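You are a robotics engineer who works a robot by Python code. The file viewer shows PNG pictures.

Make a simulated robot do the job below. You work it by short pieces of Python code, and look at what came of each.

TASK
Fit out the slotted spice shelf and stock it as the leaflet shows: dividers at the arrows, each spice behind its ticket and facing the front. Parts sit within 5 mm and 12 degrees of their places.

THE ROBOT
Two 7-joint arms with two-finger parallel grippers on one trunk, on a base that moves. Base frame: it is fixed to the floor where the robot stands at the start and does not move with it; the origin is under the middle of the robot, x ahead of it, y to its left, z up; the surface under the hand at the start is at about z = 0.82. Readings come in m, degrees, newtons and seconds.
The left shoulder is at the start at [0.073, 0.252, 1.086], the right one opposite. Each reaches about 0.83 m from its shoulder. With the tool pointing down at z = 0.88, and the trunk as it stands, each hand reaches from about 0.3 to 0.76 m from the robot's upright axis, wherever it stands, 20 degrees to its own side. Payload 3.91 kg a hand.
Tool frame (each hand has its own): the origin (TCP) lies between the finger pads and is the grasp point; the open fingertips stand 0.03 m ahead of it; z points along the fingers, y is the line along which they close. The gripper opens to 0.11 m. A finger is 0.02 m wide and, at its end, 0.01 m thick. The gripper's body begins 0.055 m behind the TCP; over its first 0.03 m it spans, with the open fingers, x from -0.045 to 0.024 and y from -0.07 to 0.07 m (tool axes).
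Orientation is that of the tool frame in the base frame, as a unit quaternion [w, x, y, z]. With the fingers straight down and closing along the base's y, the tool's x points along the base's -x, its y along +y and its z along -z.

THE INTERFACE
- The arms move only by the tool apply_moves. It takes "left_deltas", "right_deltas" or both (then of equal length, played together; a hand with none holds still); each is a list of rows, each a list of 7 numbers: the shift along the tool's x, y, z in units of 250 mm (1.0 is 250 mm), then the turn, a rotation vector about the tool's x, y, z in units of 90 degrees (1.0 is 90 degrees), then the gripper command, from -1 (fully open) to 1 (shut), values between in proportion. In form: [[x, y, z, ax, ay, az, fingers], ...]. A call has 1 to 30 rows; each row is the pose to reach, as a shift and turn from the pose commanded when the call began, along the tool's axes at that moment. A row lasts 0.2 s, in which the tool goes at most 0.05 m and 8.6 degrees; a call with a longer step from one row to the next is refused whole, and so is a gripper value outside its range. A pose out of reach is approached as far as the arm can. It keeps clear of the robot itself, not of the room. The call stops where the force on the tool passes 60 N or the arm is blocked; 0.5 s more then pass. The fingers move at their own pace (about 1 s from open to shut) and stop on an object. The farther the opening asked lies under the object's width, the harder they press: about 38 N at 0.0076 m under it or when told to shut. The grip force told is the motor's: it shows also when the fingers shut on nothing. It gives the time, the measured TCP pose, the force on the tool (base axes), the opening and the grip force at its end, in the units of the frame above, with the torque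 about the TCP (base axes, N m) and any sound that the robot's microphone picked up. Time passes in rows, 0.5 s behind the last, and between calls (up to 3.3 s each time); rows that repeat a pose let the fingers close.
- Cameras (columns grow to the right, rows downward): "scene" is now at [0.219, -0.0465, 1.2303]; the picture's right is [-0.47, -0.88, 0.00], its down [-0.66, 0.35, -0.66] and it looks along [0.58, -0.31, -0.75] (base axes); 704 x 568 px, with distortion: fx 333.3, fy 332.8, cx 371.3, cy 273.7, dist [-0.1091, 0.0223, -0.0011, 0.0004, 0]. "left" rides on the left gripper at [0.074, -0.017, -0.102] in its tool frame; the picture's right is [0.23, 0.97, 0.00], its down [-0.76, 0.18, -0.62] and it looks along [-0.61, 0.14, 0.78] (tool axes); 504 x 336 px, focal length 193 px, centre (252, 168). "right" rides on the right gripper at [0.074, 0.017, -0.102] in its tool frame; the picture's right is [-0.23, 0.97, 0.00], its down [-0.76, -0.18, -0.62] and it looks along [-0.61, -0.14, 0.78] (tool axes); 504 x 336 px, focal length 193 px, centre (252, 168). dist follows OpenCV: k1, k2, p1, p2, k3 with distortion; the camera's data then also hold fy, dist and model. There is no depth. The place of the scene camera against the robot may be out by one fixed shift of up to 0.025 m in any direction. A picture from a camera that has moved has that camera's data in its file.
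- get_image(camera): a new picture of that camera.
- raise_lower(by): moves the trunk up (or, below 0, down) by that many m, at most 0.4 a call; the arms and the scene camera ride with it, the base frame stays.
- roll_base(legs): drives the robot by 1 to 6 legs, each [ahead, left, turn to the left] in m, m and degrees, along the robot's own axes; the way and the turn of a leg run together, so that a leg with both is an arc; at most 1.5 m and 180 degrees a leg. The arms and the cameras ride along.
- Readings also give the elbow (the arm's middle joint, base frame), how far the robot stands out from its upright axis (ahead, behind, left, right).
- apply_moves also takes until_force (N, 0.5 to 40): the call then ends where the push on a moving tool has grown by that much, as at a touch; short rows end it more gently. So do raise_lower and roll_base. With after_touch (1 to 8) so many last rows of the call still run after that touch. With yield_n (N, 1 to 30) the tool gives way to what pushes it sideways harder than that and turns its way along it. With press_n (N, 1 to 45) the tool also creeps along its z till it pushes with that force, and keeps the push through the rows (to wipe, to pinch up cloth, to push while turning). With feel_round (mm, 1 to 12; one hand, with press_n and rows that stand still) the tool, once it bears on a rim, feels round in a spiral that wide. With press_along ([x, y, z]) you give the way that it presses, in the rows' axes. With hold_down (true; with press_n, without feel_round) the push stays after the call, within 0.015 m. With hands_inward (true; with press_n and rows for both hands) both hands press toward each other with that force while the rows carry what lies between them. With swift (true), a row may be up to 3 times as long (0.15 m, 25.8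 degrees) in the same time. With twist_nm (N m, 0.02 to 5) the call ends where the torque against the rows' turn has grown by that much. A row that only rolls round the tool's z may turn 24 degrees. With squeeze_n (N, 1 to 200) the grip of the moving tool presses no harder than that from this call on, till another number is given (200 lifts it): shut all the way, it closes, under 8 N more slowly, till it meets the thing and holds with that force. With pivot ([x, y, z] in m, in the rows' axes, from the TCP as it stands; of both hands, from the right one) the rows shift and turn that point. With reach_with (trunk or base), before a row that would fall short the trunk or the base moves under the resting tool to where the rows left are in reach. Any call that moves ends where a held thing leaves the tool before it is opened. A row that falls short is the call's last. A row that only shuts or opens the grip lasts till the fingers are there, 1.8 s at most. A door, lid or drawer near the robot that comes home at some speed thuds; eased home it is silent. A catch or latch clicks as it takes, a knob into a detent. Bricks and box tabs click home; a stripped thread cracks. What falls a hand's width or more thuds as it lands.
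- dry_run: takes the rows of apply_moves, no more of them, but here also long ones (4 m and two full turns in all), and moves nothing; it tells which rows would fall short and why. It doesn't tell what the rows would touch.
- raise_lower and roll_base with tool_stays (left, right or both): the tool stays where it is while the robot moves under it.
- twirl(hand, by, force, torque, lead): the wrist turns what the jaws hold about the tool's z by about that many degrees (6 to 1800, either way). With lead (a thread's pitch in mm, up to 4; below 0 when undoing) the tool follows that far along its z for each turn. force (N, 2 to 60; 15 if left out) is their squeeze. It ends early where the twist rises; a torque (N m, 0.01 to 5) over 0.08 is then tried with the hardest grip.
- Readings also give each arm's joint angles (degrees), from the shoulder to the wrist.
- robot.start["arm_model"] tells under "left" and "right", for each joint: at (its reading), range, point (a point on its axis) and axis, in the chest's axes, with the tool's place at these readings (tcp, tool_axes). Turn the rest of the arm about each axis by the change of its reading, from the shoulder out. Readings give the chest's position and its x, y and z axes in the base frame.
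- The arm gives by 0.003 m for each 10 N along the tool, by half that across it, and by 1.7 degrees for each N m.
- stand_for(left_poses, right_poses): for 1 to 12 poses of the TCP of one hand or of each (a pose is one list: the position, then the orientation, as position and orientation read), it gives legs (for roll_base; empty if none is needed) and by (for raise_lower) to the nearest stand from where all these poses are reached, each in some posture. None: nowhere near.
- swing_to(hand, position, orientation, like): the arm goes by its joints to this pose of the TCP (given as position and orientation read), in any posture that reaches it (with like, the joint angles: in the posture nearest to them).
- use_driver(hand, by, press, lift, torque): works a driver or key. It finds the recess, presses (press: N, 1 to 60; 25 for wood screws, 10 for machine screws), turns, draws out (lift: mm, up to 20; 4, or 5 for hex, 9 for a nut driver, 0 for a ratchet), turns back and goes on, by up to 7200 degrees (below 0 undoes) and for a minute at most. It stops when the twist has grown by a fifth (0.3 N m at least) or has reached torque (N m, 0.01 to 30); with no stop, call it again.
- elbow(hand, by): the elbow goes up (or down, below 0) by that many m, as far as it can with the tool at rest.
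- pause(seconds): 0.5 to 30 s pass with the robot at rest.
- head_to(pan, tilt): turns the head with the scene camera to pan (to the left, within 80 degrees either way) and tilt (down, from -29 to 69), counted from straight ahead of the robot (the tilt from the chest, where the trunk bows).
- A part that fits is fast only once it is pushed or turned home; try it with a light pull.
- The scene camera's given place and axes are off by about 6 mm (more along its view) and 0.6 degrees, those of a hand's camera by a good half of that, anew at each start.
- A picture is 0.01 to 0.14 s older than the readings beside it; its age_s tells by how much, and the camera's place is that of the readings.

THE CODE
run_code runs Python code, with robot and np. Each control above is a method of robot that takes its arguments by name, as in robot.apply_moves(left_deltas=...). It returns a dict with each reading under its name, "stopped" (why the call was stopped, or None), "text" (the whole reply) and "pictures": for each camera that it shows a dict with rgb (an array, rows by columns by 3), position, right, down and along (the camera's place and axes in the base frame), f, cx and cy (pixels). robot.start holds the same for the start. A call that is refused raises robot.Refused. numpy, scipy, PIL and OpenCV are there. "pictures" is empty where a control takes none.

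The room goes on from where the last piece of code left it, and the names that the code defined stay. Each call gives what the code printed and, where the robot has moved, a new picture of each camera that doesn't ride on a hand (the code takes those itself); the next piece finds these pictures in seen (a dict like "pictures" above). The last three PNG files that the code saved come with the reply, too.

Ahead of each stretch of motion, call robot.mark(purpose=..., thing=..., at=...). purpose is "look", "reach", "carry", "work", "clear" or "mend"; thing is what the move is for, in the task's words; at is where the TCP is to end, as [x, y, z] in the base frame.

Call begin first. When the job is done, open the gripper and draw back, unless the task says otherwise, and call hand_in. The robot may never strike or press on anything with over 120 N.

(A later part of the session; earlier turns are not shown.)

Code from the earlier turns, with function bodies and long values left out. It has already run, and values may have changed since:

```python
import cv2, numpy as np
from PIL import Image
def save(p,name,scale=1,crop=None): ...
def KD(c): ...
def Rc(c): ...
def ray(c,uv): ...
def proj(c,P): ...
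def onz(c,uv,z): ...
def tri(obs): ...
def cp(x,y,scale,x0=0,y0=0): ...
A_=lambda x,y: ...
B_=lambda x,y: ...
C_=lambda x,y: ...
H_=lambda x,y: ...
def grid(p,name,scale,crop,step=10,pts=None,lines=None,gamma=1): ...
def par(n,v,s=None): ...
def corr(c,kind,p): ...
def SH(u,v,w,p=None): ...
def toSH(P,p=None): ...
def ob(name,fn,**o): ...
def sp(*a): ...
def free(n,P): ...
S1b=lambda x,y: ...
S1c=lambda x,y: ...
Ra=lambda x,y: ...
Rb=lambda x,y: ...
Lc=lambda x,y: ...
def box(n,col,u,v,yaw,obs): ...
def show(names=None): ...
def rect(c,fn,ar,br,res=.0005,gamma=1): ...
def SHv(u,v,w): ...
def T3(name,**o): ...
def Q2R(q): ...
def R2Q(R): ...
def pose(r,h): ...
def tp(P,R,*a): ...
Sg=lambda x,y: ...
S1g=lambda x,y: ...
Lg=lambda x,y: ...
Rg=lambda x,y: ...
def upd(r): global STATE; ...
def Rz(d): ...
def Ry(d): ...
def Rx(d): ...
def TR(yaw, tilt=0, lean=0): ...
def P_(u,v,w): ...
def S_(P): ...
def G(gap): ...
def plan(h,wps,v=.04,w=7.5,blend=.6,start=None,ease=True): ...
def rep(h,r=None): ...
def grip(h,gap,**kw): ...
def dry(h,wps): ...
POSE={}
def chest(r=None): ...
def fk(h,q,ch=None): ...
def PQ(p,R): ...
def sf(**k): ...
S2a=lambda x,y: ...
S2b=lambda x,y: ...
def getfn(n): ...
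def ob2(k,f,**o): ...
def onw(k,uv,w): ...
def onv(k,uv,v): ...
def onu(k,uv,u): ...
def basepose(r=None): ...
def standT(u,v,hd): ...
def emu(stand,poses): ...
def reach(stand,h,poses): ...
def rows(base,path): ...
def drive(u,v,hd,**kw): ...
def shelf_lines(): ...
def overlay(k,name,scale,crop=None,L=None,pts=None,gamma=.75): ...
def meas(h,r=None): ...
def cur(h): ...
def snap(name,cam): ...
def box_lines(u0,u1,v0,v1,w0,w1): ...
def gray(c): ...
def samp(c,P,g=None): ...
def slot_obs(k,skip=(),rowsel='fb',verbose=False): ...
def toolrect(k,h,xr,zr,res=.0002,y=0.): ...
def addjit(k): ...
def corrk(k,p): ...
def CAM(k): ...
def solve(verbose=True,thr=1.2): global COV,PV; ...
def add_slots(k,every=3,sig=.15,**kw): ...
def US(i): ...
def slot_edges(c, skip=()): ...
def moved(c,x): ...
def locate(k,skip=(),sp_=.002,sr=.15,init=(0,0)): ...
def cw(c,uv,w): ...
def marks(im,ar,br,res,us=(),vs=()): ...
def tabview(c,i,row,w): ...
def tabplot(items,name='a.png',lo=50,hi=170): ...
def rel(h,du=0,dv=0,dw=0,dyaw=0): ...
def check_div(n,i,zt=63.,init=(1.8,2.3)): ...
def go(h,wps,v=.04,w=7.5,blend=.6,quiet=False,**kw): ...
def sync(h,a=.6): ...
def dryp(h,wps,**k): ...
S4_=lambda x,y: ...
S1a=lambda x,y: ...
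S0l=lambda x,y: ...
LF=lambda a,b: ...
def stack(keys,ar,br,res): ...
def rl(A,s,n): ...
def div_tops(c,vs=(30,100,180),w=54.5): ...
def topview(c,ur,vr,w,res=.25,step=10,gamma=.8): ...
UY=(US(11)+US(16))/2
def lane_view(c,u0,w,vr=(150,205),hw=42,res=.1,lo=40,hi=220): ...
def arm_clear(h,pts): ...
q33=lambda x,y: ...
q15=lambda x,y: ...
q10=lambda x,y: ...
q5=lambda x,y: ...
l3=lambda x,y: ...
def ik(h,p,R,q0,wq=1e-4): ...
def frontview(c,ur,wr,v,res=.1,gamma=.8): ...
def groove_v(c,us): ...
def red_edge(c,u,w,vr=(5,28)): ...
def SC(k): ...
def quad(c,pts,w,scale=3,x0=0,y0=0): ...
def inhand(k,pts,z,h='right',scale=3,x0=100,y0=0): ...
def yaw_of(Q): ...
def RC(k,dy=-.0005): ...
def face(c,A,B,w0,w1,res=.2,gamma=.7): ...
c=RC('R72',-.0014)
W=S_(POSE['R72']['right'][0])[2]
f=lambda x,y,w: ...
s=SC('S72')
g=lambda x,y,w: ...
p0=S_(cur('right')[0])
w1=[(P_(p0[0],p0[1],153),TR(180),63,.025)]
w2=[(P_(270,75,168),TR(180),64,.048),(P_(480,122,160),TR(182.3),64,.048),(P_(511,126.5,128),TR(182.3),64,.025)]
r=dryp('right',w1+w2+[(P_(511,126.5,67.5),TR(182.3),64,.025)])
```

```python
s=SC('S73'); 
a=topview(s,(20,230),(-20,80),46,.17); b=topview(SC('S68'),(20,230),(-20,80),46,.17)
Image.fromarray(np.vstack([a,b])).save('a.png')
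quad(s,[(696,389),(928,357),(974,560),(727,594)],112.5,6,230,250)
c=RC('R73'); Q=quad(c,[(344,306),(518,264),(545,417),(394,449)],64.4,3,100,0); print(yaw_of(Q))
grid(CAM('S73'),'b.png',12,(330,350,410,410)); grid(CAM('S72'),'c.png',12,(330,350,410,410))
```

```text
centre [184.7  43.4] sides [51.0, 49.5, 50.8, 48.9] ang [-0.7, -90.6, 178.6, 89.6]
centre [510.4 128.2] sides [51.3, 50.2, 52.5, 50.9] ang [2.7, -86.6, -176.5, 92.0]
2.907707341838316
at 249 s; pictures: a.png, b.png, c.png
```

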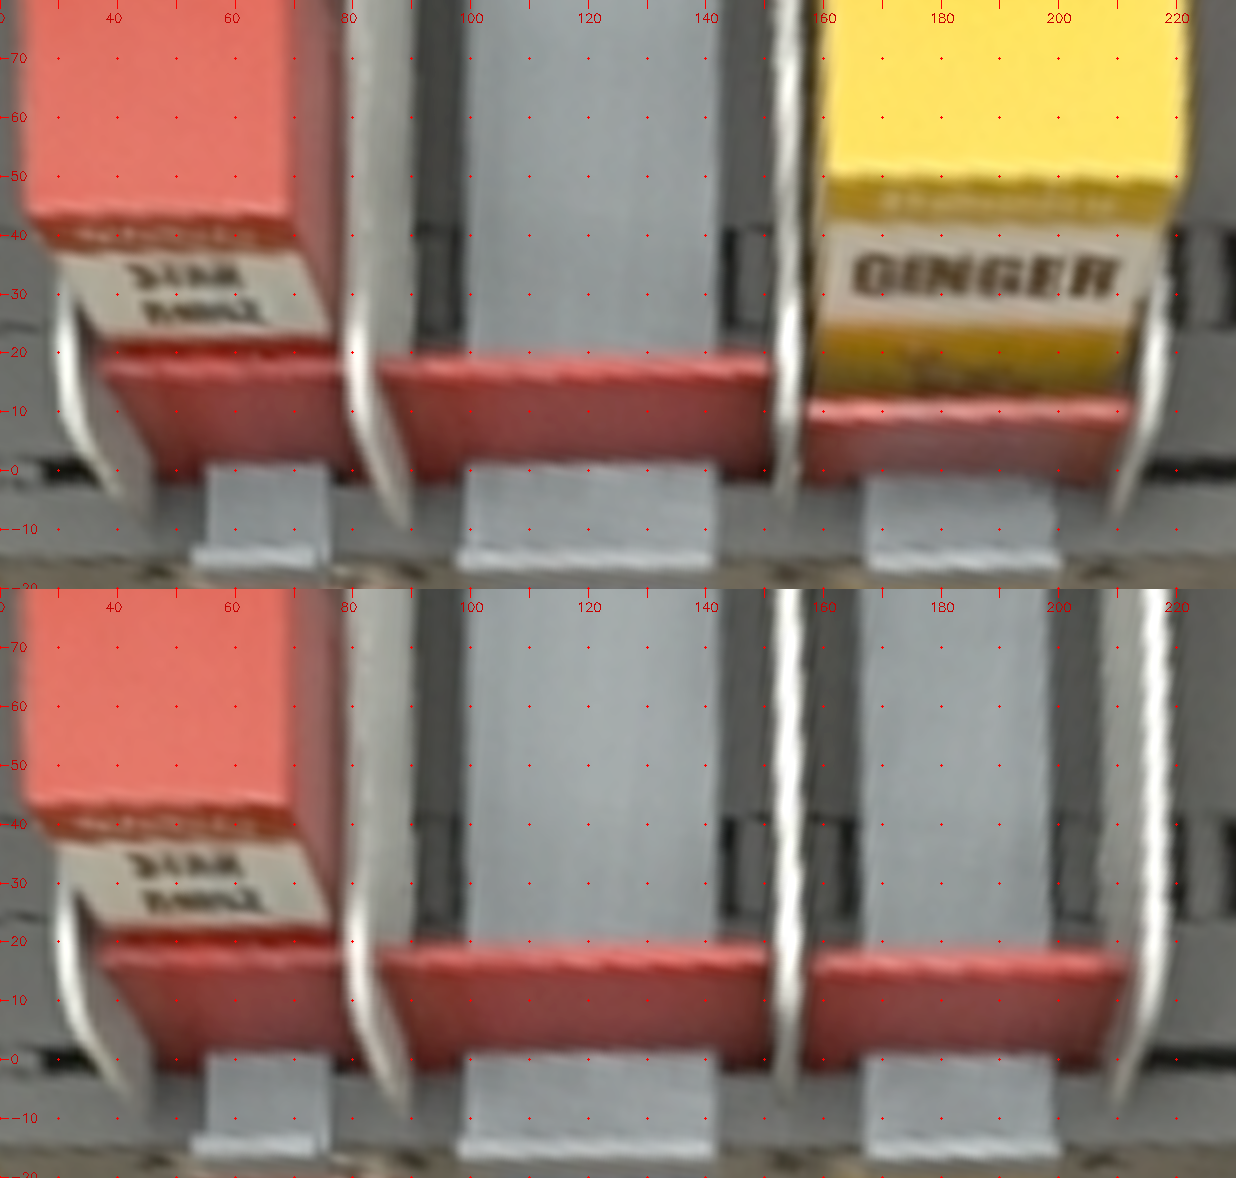

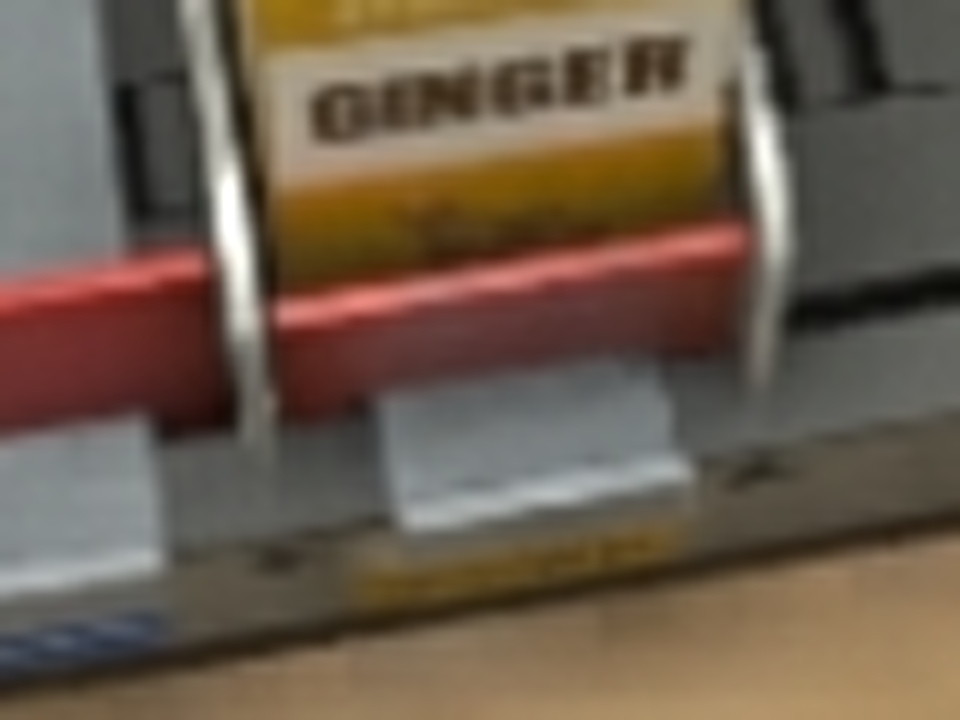

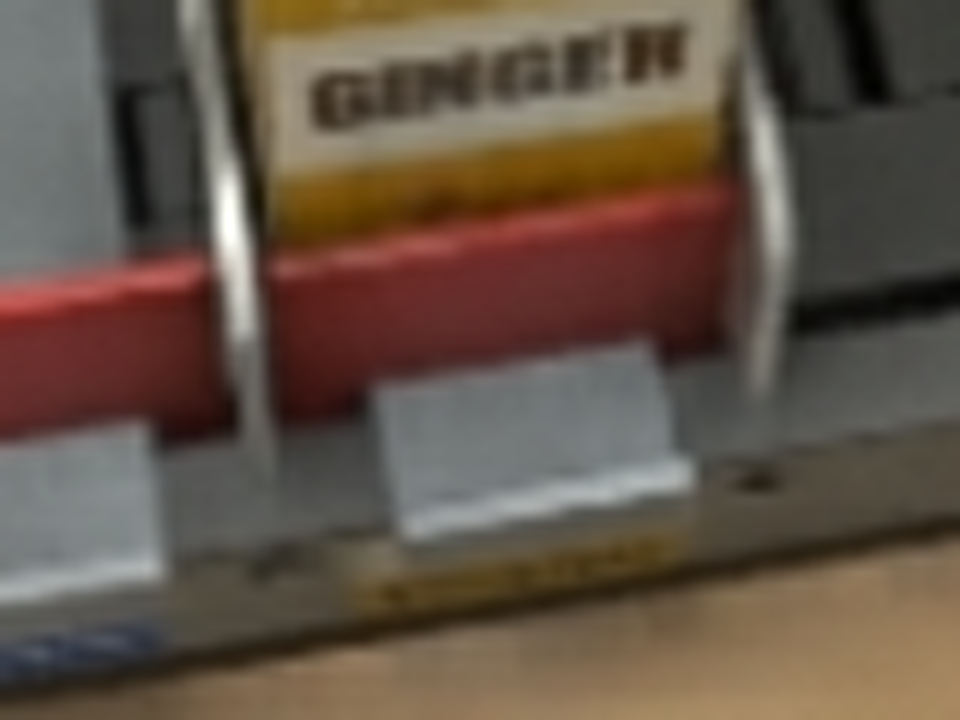

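```python
go('right',[(P_(510.4,127,100),TR(182.8),64,.03),(P_(510.4,127,67.5),TR(182.8),64,.02)])
grip('right',42,squeeze_n=16)
snap('R74','right'); grid(CAM('R74'),'a.png',3,(100,0,400,240))
```

```text
right t 250.7 uvw [511.  126.7  68.7] yaw/x/y [-177.63   -0.34   -0.05] gap 0.0642 grip 0.1 F [-0.3 -0.3 -0.2] T [0.02 0.01 0.01] q [114.4, 64.2, -109.5, 103.8, -91.1, 75.0, 34.6] stopped None
    ["right joints allow a turn about the tool's z of: [130.0, -200.0]"]
   fk [512.  126.2  68.5] cmd [510.4 127.   67.5]
right t 251.7 uvw [510.9 126.7  68.8] yaw/x/y [-177.29   -0.11   -0.02] gap 0.0514 grip 14.7 F [ 0.4  0.6 -0.2] T [-0.02 -0.06  0.02] q [114.4, 64.2, -109.4, 103.9, -91.1, 75.1, 34.4] stopped None
    ["right joints allow a turn about the tool's z of: [130.0, -200.0]"]
at 252 s; pictures: scene, a.png
```

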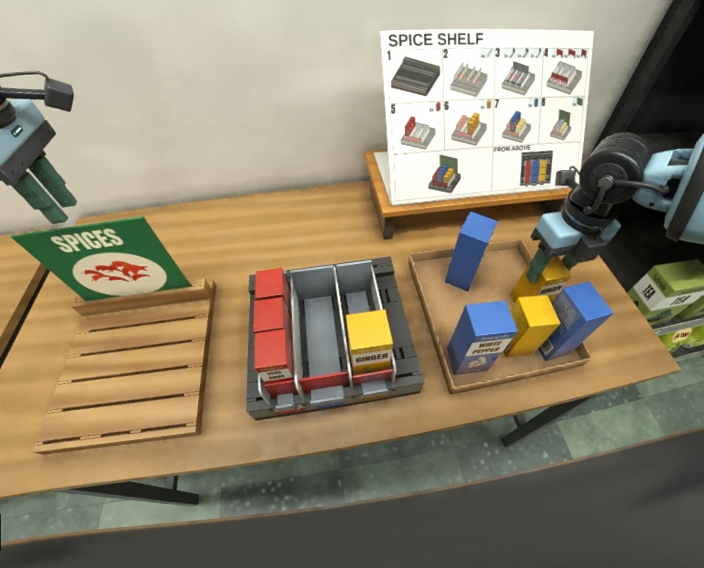

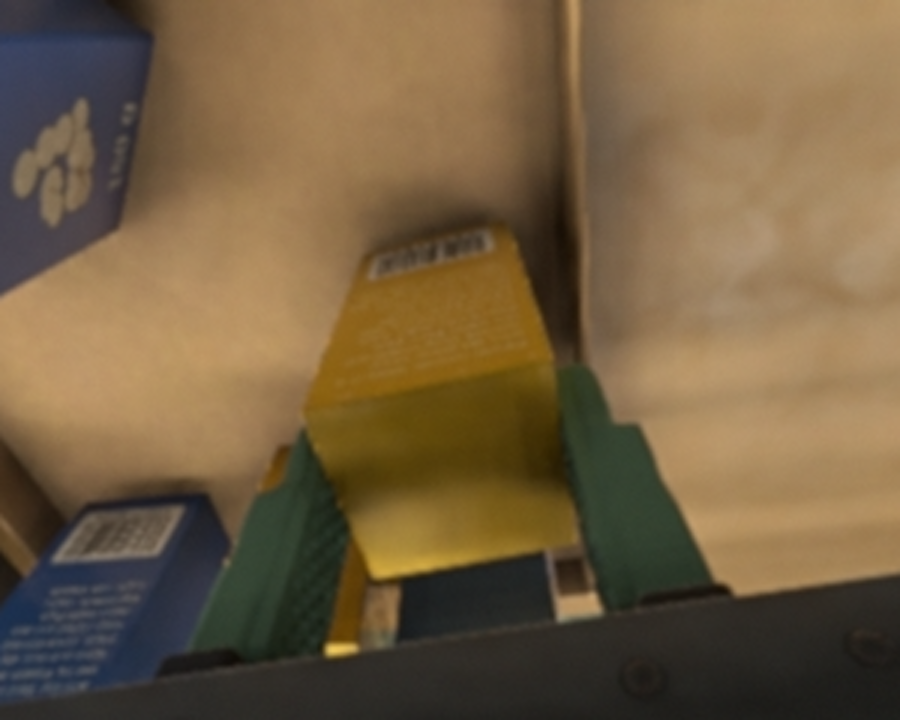

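```python
q=inhand('R74',[(303,412),(554,359),(576,541),(371,582)],4.3); ox=q.mean(0)[0]+5.3; print(q[:,:2].tolist(),'offset x',ox)
p0=S_(cur('right')[0])
wps=[(P_(p0[0],p0[1],78),TR(182.8),None,.012),(P_(p0[0]-2,p0[1],135),TR(182.8),None,.04),(P_(460,122,186),TR(182),None,.045),(P_(215,108,186),TR(180),None,.048),(P_(UY,101-ox,176),TR(180),None,.018)]
r=dryp('right',wps); print(r['text'][:300])
if 'every row' in r['text']:
    robot.mark(purpose='carry',thing='second yellow spice box',at=list(P_(UY,96.3-ox,116.5)))
    go('right',wps,w=8.3)
    snap('R75','right'); snap('S75','scene')
    grid(CAM('R75'),'a.png',3,(100,0,400,240))
    grid(CAM('S75'),'b.png',6,(290,230,450,400))
```

```text
[[21.9, -24.0], [22.3, 28.3], [-26.8, 28.1], [-29.6, -25.8]] offset x 2.25
13 rows: every row is in reach
every row is in reach
right t 254.8 uvw [185.6  97.6 178.3] yaw/x/y [179.93   0.09   0.13] gap 0.0514 grip 14.3 F [-0.1  0.3 -1.1] T [-0.01  0.03 -0.02] q [123.9, 21.8, -99.8, 107.2, -78.7, 82.1, 81.3] stopped None
    ["right joints allow a turn about the tool's z of: [90.0, -250.0]"]
   fk [186.3  98.4 178.2] cmd [184.5  98.7 176. ]
at 255 s; pictures: scene, a.png, b.png
```

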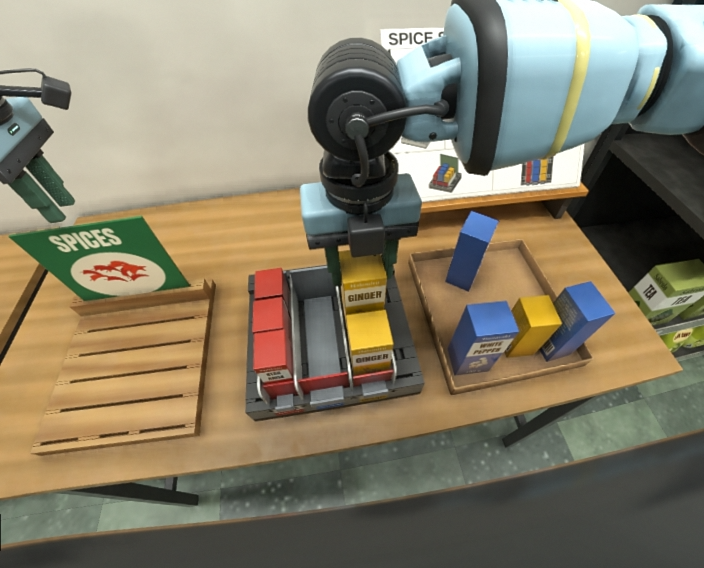

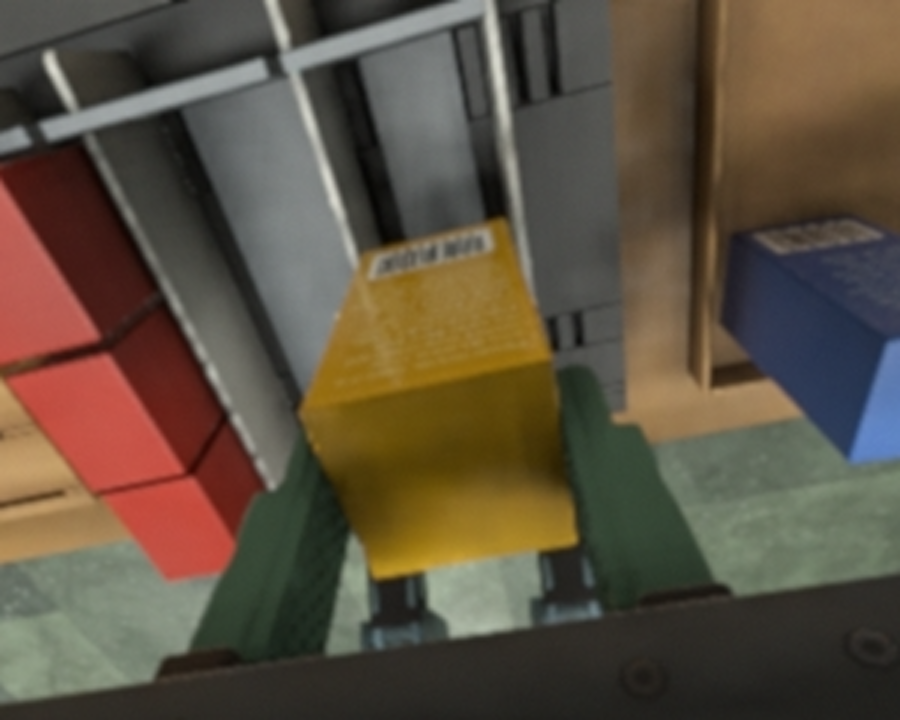

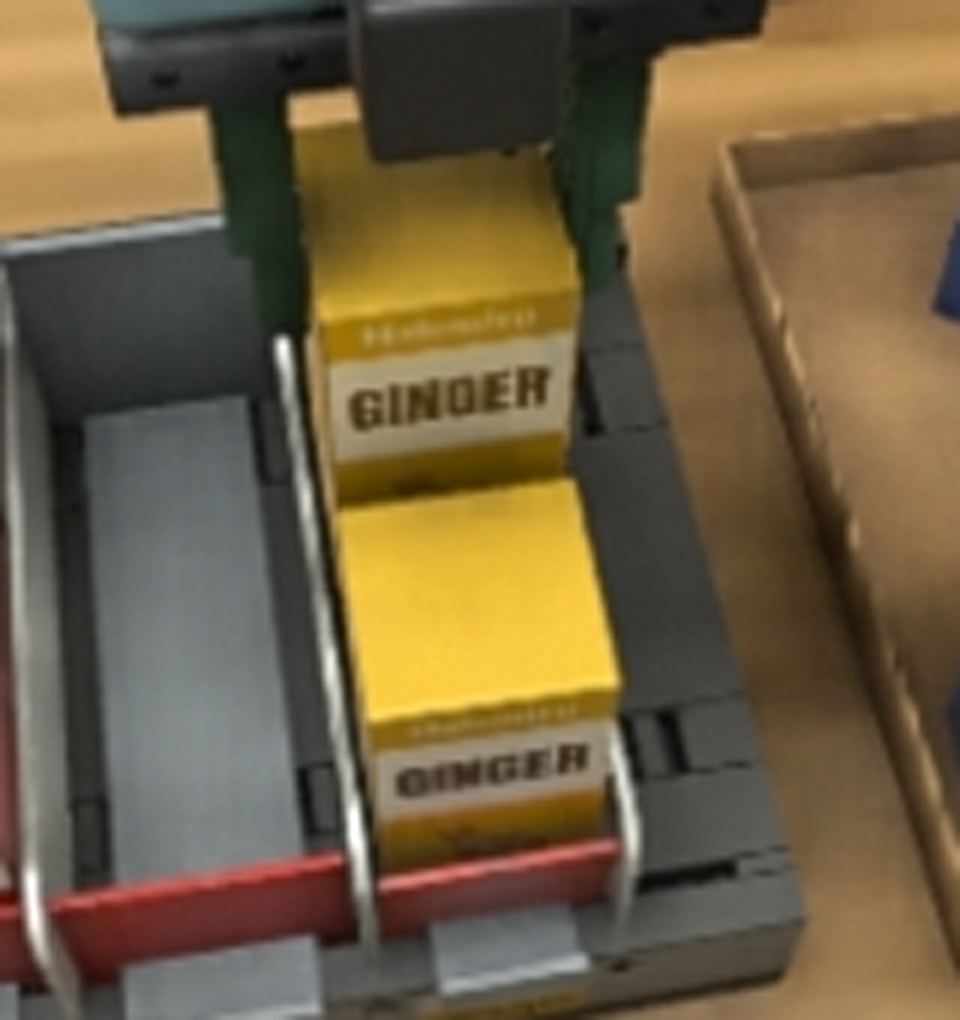

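```python
c=RC('R75',-.0014); W=S_(POSE['R75']['right'][0])[2]; f=lambda x,y,w:cw(c,cp(x,y,3,100,0),w); print(W)
print('back bottom',f(361,253,W-113.5),f(505,217,W-113.5)); print('top',f(301,412,W-4.3),f(552,359,W-4.3),f(577,544,W-4.3),f(373,580,W-4.3))
print('div',f(352,255,54.5),f(300,100,54.5),f(524,260,54.5),f(494,40,54.5))
print('tray plate',f(288,73,78),f(480,18,78))
s=SC('S75'); g=lambda x,y,w:cw(s,cp(x,y,6,290,230),w)
print('front top',g(322,321,W-4.3),g(579,285,W-4.3)); print('box1 back',g(338,513,112.5),g(574,480,112.5))
```

```text
178.3
back bottom [159.5 127.   64.8] [210.8 127.2  64.8]
top [160.1 124.9 174. ] [211.9 125.  174. ] [212.1  75.3 174. ] [159.4  74.6 174. ]
div [153.9 124.7  54.5] [153.3 173.   54.5] [215.6 108.9  54.5] [216.2 174.1  54.5]
tray plate [157.7 179.8  78. ] [212.1 179.5  78. ]
front top [160.6  73.3 174. ] [210.5  73.5 174. ]
box1 back [159.7  67.8 112.5] [210.9  67.3 112.5]
at 255 s; pictures: none, as the robot has not moved
```

```python
r=go('right',[(*rel('right',0,-.7,-6),None,.004),(*rel('right',0,-2.5,-28),None,.005),(*rel('right',0,-4.4,-50),None,.005),(*rel('right',0,-4.4,-68),None,.003)],until_force=3.5)
snap('R76','right'); snap('S76','scene')
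grid(CAM('R76'),'a.png',3,(100,0,400,240))
grid(CAM('S76'),'b.png',6,(290,230,450,400))
```

```text
ended short by [ 0.2  0.6 10.6]
right t 258.6 uvw [184.6  94.4 119.1] yaw/x/y [-179.96    0.09    0.13] gap 0.0514 grip 14.8 F [-0.3  0.1  0.2] T [ 0.    0.   -0.01] q [118.0, 21.1, -104.5, 107.8, -85.6, 76.9, 82.9] stopped stopped in row 17 (right hand): the force on the tool changed by as much as was asked; the commanded pose now lies on the row's line, as far along as the tool got
    ["right joints allow a turn about the tool's z of: [90.0, -250.0]", "stopped in row 17 (right hand): the force on the tool changed by as much as was asked; the commanded pose now lies on the row's line, as far along as the tool got"]
   fk [184.8  95.4 118. ] cmd [184.5  94.3 118.6]
at 259 s; pictures: scene, a.png, b.png
```

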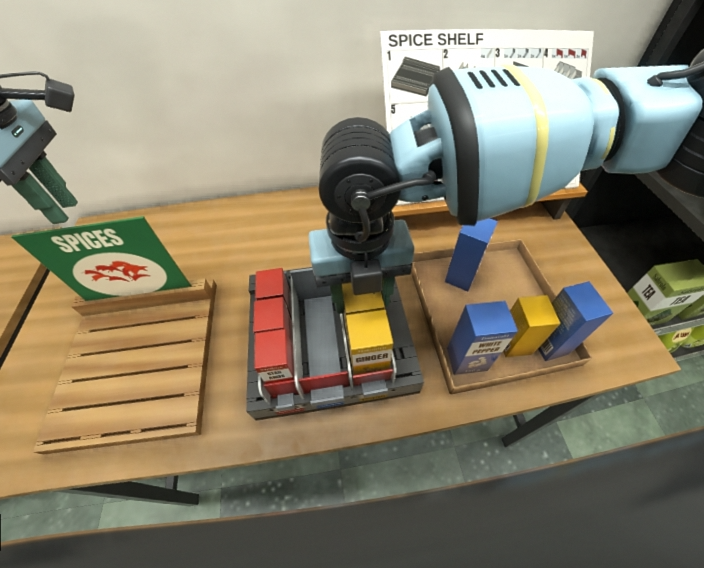

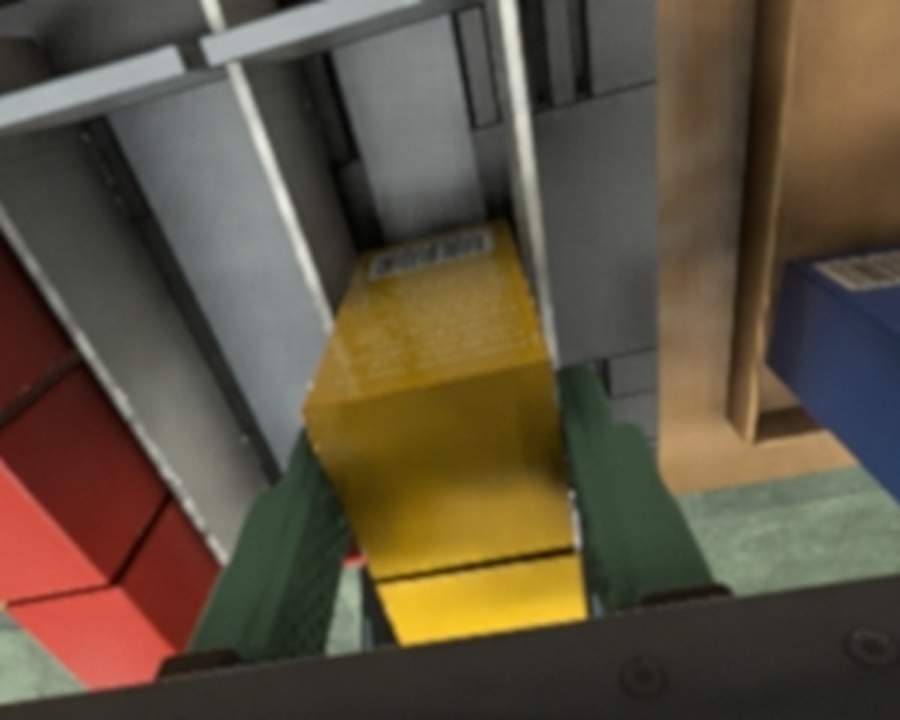

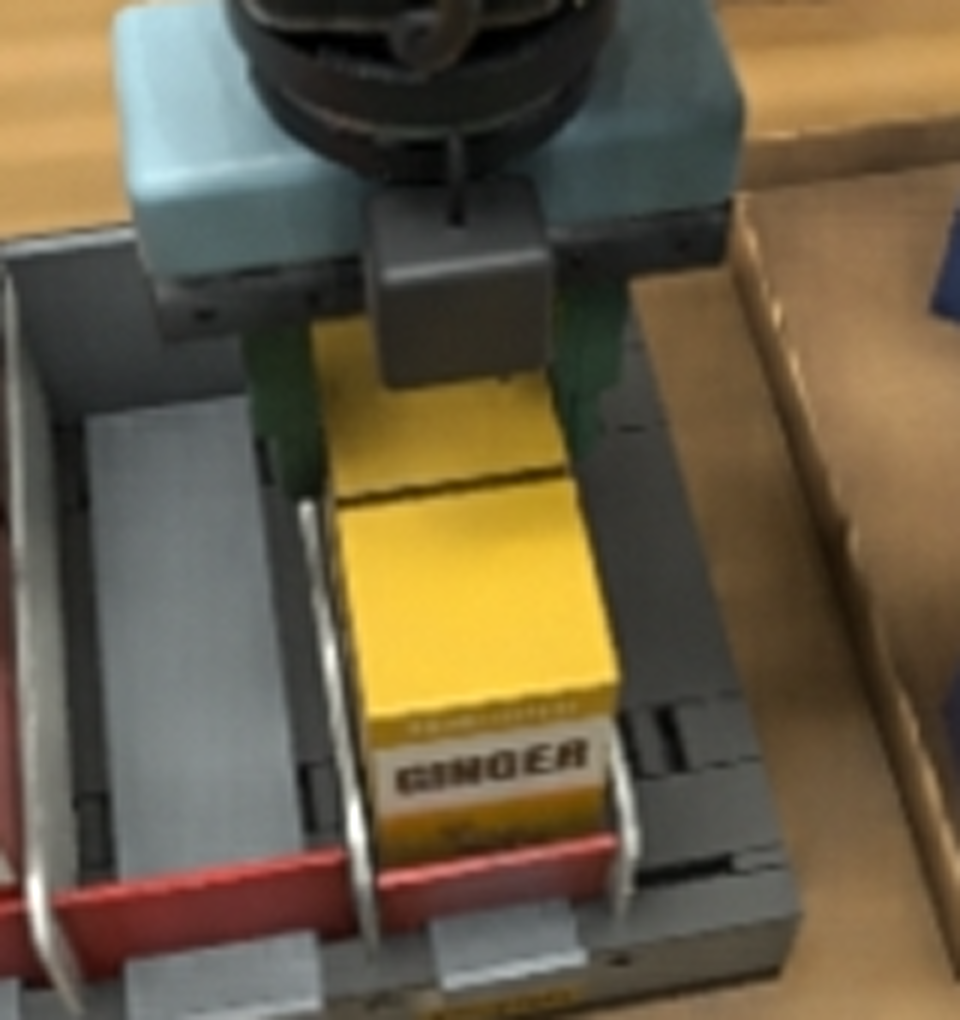

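```python
p0=S_(cur('right')[0])
w1=[(P_(p0[0],p0[1],155),TR(180),63,.025)]
w2=[(P_(260,85,170),TR(205),64,.048),(P_(425,57,160),TR(260),64,.048),(P_(450.5,51.5,130),TR(264.6),64,.025)]
r=dryp('right',w1+w2+[(P_(450.5,51.5,67.5),TR(264.6),64,.025)]); print(r['text'][:400])
if 'every row' in r['text']:
    robot.mark(purpose='clear',thing='second yellow spice box',at=list(P_(p0[0],p0[1],155)))
    grip('right',62)
    go('right',w1,quiet=True)
    robot.mark(purpose='reach',thing='third yellow spice box',at=list(P_(450.5,51.5,67.5)))
    go('right',w2,w=8.3)
    snap('R77','right'); snap('S77','scene')
    grid(CAM('R77'),'a.png',3,(100,0,400,240))
    grid(CAM('S77'),'b.png',6,(230,250,430,420))
```

```text
18 rows: every row is in reach
every row is in reach
right t 259.2 uvw [184.9  94.3 119. ] yaw/x/y [179.93  -0.04   0.23] gap 0.0621 grip 0.1 F [ 0.2  0.5 -0.1] T [ 0.   -0.01 -0.02] q [118.0, 21.1, -104.5, 107.8, -85.6, 76.8, 83.0] stopped None
    ["right joints allow a turn about the tool's z of: [90.0, -250.0]"]
right t 263.2 uvw [450.   51.8 127.8] yaw/x/y [-95.47   0.16   0.03] gap 0.0633 grip 0.1 F [-0.3  0.3  0.8] T [-0.   -0.05  0.05] q [115.9, 69.3, -100.8, 125.5, -90.6, 85.0, -30.7] stopped None
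    ["right joints allow a turn about the tool's z of: [200.0, -140.0]"]
   fk [450.1  51.3 128.1] cmd [450.5  51.5 130. ]
at 263 s; pictures: scene, a.png, b.png
```

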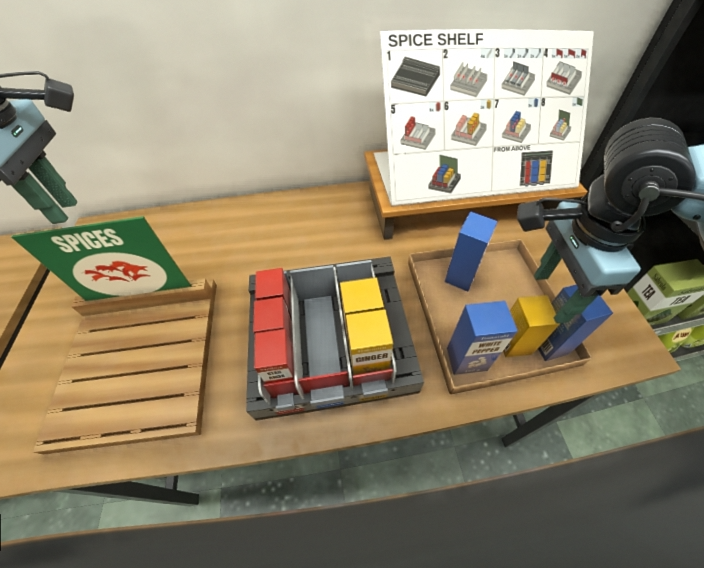

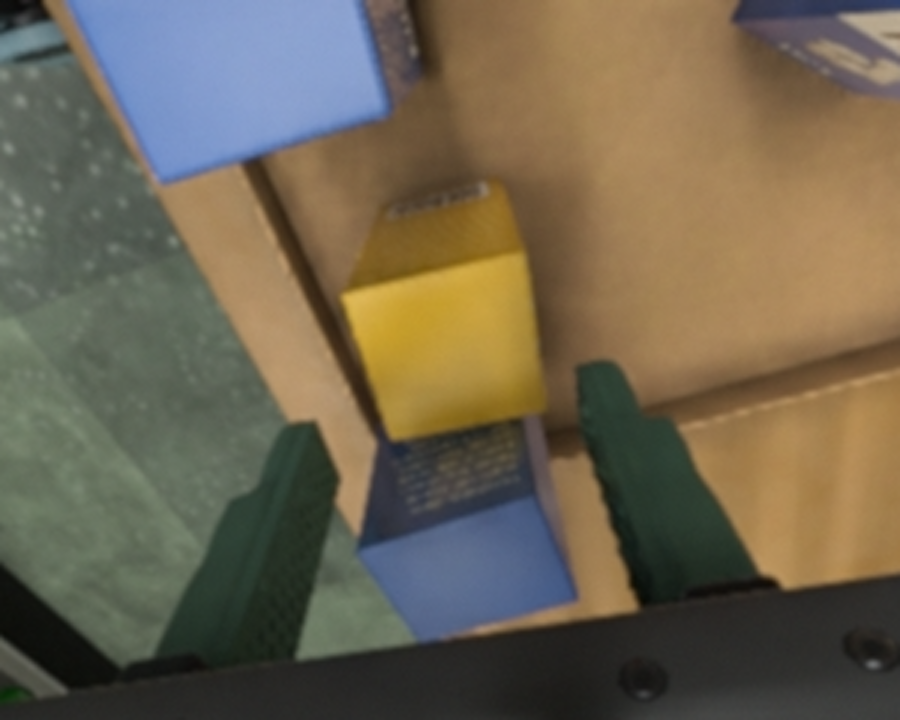

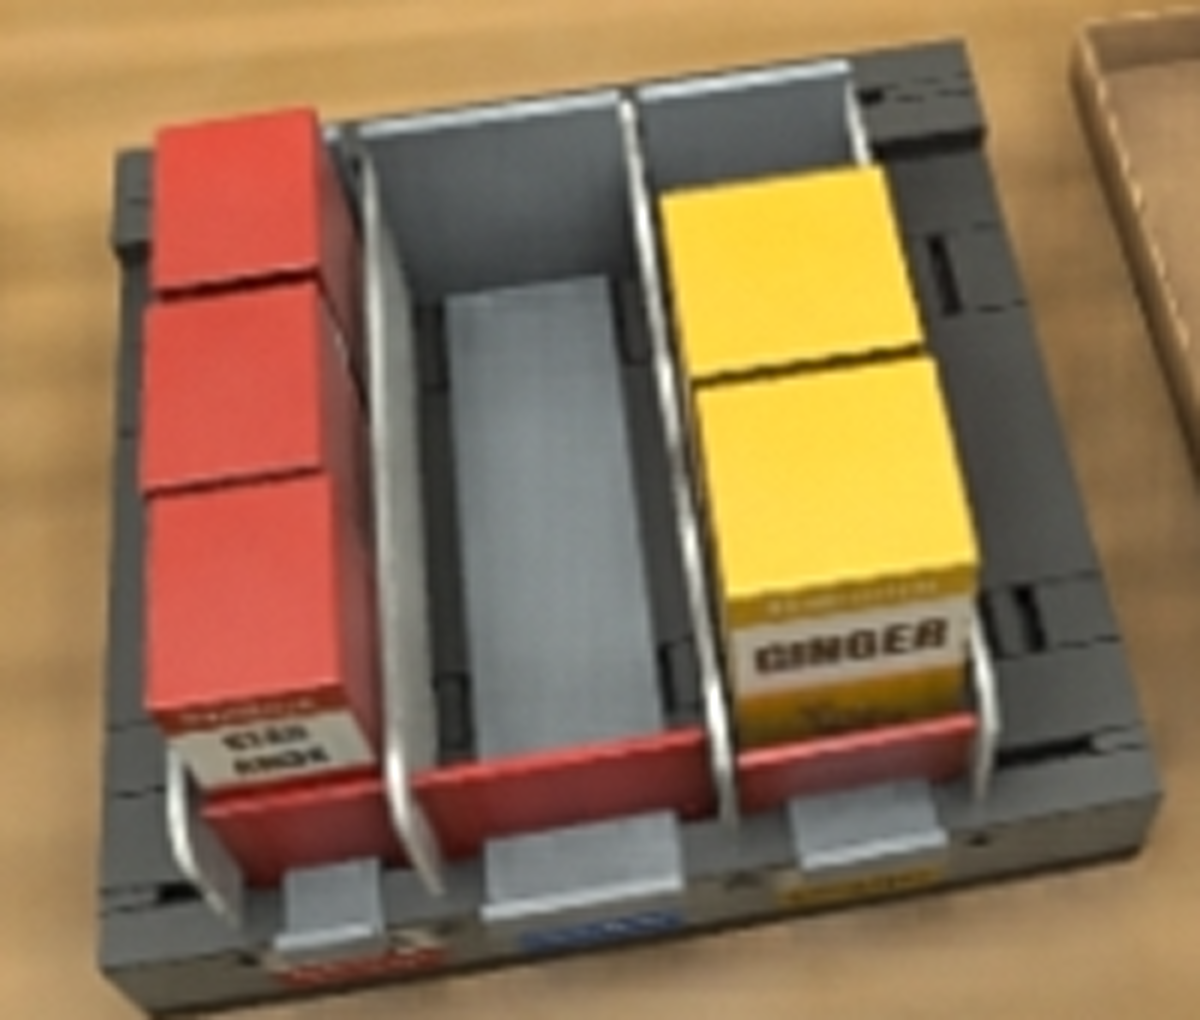

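```python
s=SC('S77'); quad(s,[(661,196),(878,166),(922,342),(692,377)],112.5,6,230,250)
c=RC('R77'); Q=quad(c,[(341,294),(525,250),(545,410),(391,441)],64.4,3,100,0); t=Q.mean(0); yw=270+yaw_of(Q); print(yw)
assert abs(t[0]-450.5)<6 and abs(t[1]-51.5)<6 and abs(yw-264.6)<4
go('right',[(P_(t[0],t[1]-.5,100),TR(yw),64,.03),(P_(t[0],t[1]-.5,67.5),TR(yw),64,.02)])
grip('right',42,squeeze_n=16)
snap('R78','right'); grid(CAM('R78'),'a.png',3,(100,0,400,240))
```

```text
centre [183.9  96.5] sides [50.9, 49.2, 50.7, 49.5] ang [0.0, -89.4, -179.7, 90.8]
centre [444.7  51.6] sides [52.3, 49.8, 51.7, 49.9] ang [84.8, -6.5, -95.1, 174.2]
264.38263652899326
right t 264.5 uvw [444.8  51.   64.9] yaw/x/y [-95.57   0.16   0.03] gap 0.0633 grip 0.1 F [-1.  -0.4  0.8] T [-0.01  0.01  0.  ] q [110.7, 66.8, -106.4, 124.2, -98.3, 77.2, -28.5] stopped None
    ["right joints allow a turn about the tool's z of: [200.0, -140.0]"]
   fk [443.6  50.6  64. ] cmd [444.7  51.1  67.5]
right t 265.5 uvw [444.6  50.9  65. ] yaw/x/y [-95.57   0.16   0.03] gap 0.0512 grip 14.5 F [ 0.3 -0.6  0.7] T [-0.01  0.02 -0.01] q [110.7, 66.8, -106.4, 124.2, -98.3, 77.2, -28.4] stopped None
    ["right joints allow a turn about the tool's z of: [200.0, -140.0]"]
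at 266 s; pictures: scene, a.png
```

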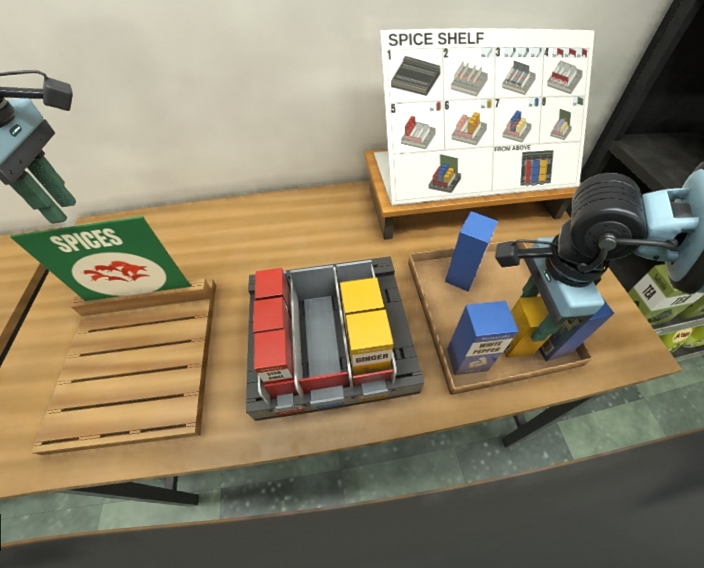

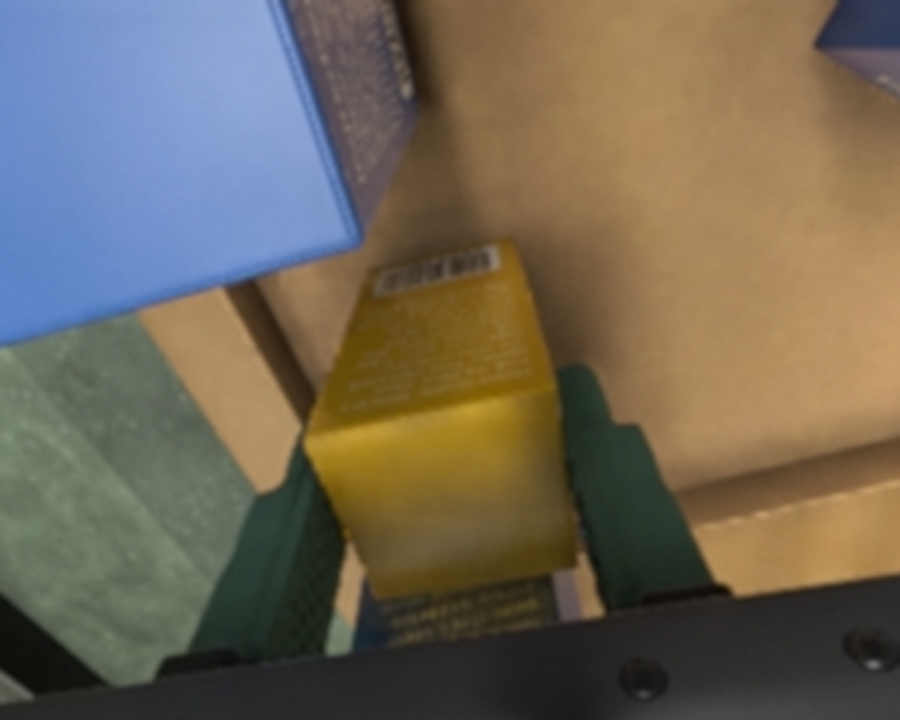

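```python
q=inhand('R78',[(304,441),(556,387),(578,565),(377,600)],.5); ox=q.mean(0)[0]+5.3; print(q[:,:2].tolist(),'offset x',ox)
p0=S_(cur('right')[0])
wps=[(P_(p0[0],p0[1],78),TR(264.4),None,.012),(P_(p0[0],p0[1]+2,175),TR(264.4),None,.04),(P_(425,72,238),TR(254),None,.045),(P_(215,144,242),TR(183),None,.048),(P_(UY,149.5-ox,229),TR(180),None,.018)]
r=dryp('right',wps); print(r['text'][:300])
if 'every row' in r['text']:
    robot.mark(purpose='carry',thing='third yellow spice box',at=list(P_(UY,149.5-ox,113)))
    go('right',wps,w=8.3)
    snap('R79','right'); snap('S79','scene')
    grid(CAM('R79'),'a.png',3,(100,0,400,240))
    grid(CAM('S79'),'b.png',6,(280,170,440,340))
```

```text
[[16.0, -25.5], [16.8, 26.5], [-32.4, 26.3], [-33.6, -25.5]] offset x -3.000000000000001
18 rows: every row is in reach
every row is in reach
right t 269.4 uvw [185.5 152.6 225.9] yaw/x/y [-179.83    0.08    0.24] gap 0.0512 grip 14.5 F [-1.   0.9 -1.6] T [ 0.01  0.03 -0.01] q [127.6, 18.7, -100.0, 93.1, -72.9, 85.3, 69.8] stopped None
    ["right joints allow a turn about the tool's z of: [130.0, -240.0]"]
   fk [185.4 152.3 226.3] cmd [184.5 152.5 229. ]
at 269 s; pictures: scene, a.png, b.png
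```

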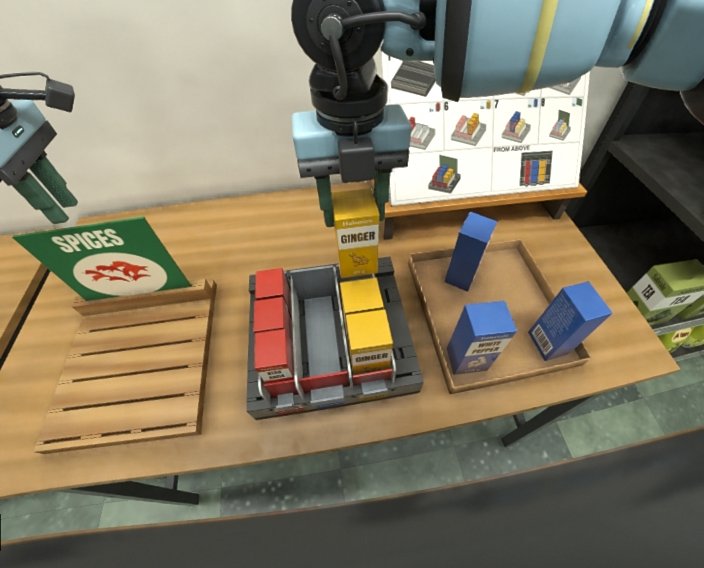

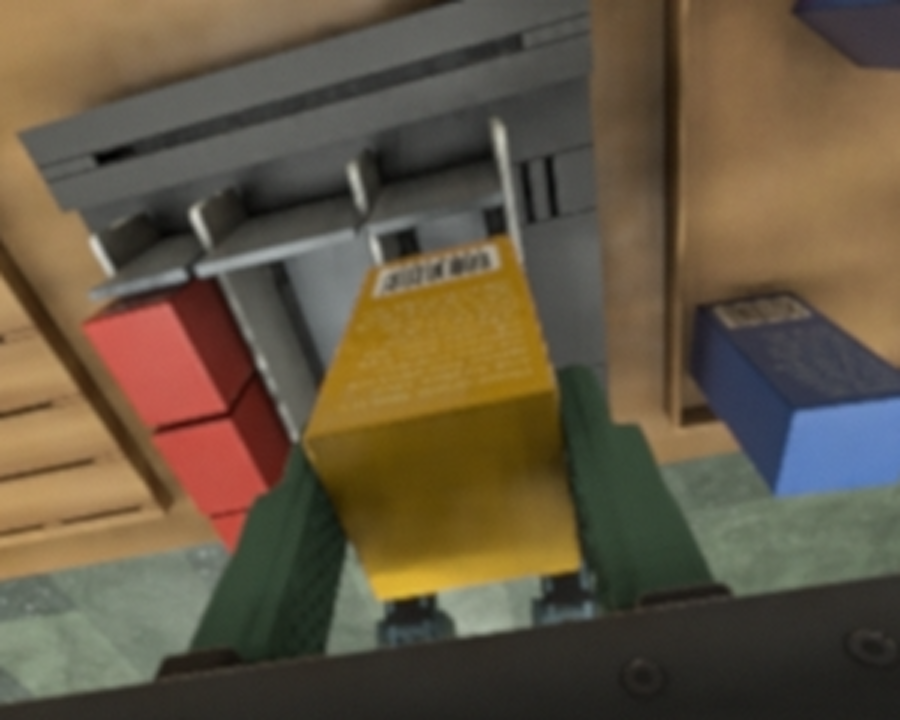

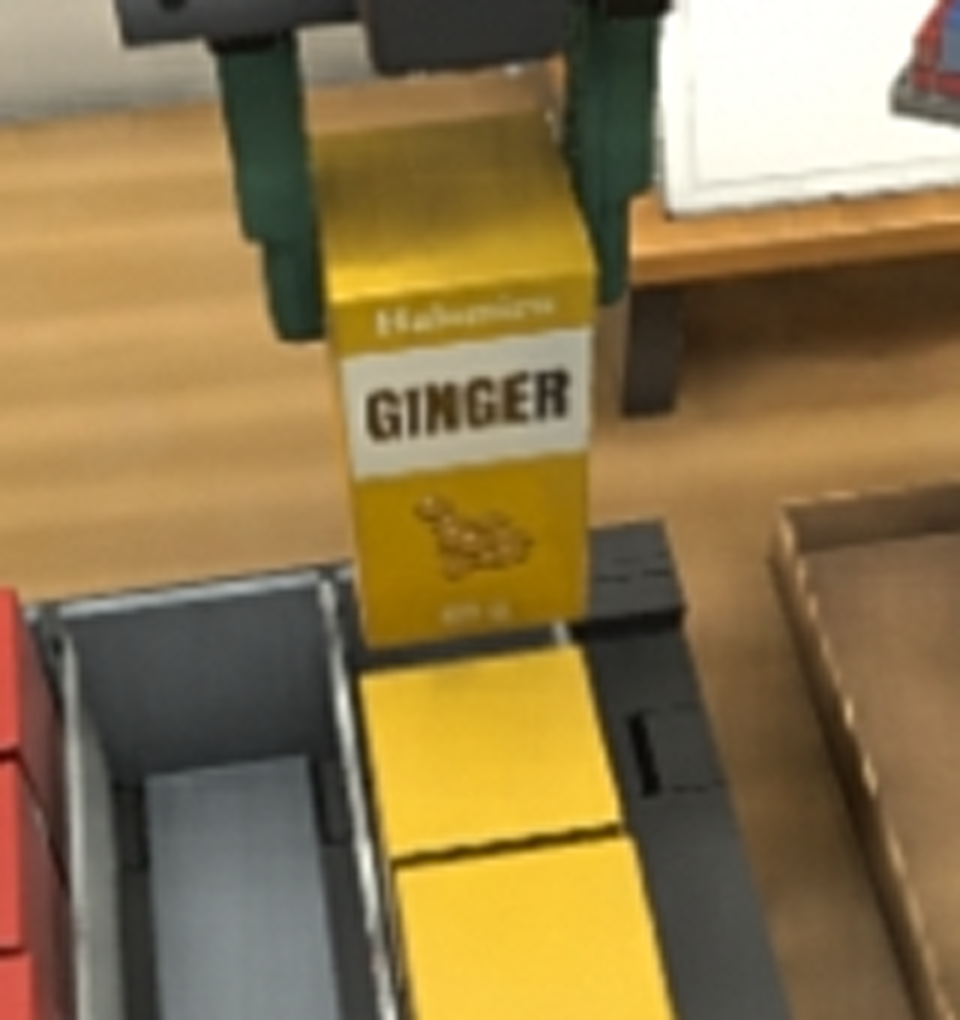

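```python
c=RC('R79',-.0014); W=S_(POSE['R79']['right'][0])[2]; f=lambda x,y,w:cw(c,cp(x,y,3,100,0),w); print(W)
print('back bottom',f(369,269,W-109.7),f(510,236,W-109.7)); print('top',f(304,441,W-.5),f(556,388,W-.5),f(581,568,W-.5),f(380,601,W-.5))
print('div',f(378,255,54.5),f(354,175,54.5),f(516,240,54.5),f(501,145,54.5))
print('tray plate',f(371,236,78),f(503,203,78))
s=SC('S79'); g=lambda x,y,w:cw(s,cp(x,y,6,280,170),w)
print('front top',g(330,304,W-.5),g(597,269,W-.5)); print('front bottom',g(367,650,W-109.7),g(584,620,W-109.7)); print('box2 back',g(361,679,112.5),g(580,647,112.5))
```

```text
226.1
back bottom [160.5 175.3 116.4] [211.  175.2 116.4]
top [158.9 172.8 225.6] [211.7 173.5 225.6] [212.2 122.9 225.6] [159.8 122.3 225.6]
div [153.7 164.5  54.5] [153.4 197.   54.5] [215.3 157.3  54.5] [215.  194.2  54.5]
tray plate [157.4 177.7  78. ] [211.5 177.9  78. ]
front top [160.2 124.4 225.6] [211.6 125.4 225.6]
front bottom [160.5 125.5 116.4] [211.5 125.6 116.4]
box2 back [158.2 120.3 112.5] [209.7 120.9 112.5]
at 269 s; pictures: none, as the robot has not moved
```

```python
r=go('right',[(*rel('right',-.6,-1.6,-4),None,.003),(*rel('right',-.6,-1.6,-104),None,.005),(*rel('right',-.6,-1.6,-122),None,.003)],until_force=3.5)
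snap('R80','right'); snap('S80','scene')
grid(CAM('R80'),'a.png',3,(100,0,400,240))
grid(CAM('S80'),'b.png',6,(290,230,450,400))
```

```text
ended short by [0.1 1.1 7.5]
right t 275.4 uvw [183.9 152.5 113.6] yaw/x/y [-179.83    0.08    0.24] gap 0.0512 grip 14.4 F [-0.2  0.  -0.6] T [-0.06 -0.02  0.02] q [118.7, 17.6, -107.1, 94.8, -82.2, 75.1, 72.5] stopped stopped in row 28 (right hand): the force on the tool changed by as much as was asked; the commanded pose now lies on the row's line, as far along as the tool got
    ["right joints allow a turn about the tool's z of: [100.0, -240.0]", "stopped in row 28 (right hand): the force on the tool changed by as much as was asked; the commanded pose now lies on the row's line, as far along as the tool got"]
   fk [184.  151.4 115.4] cmd [183.9 150.9 114.5]
at 275 s; pictures: scene, a.png, b.png
```

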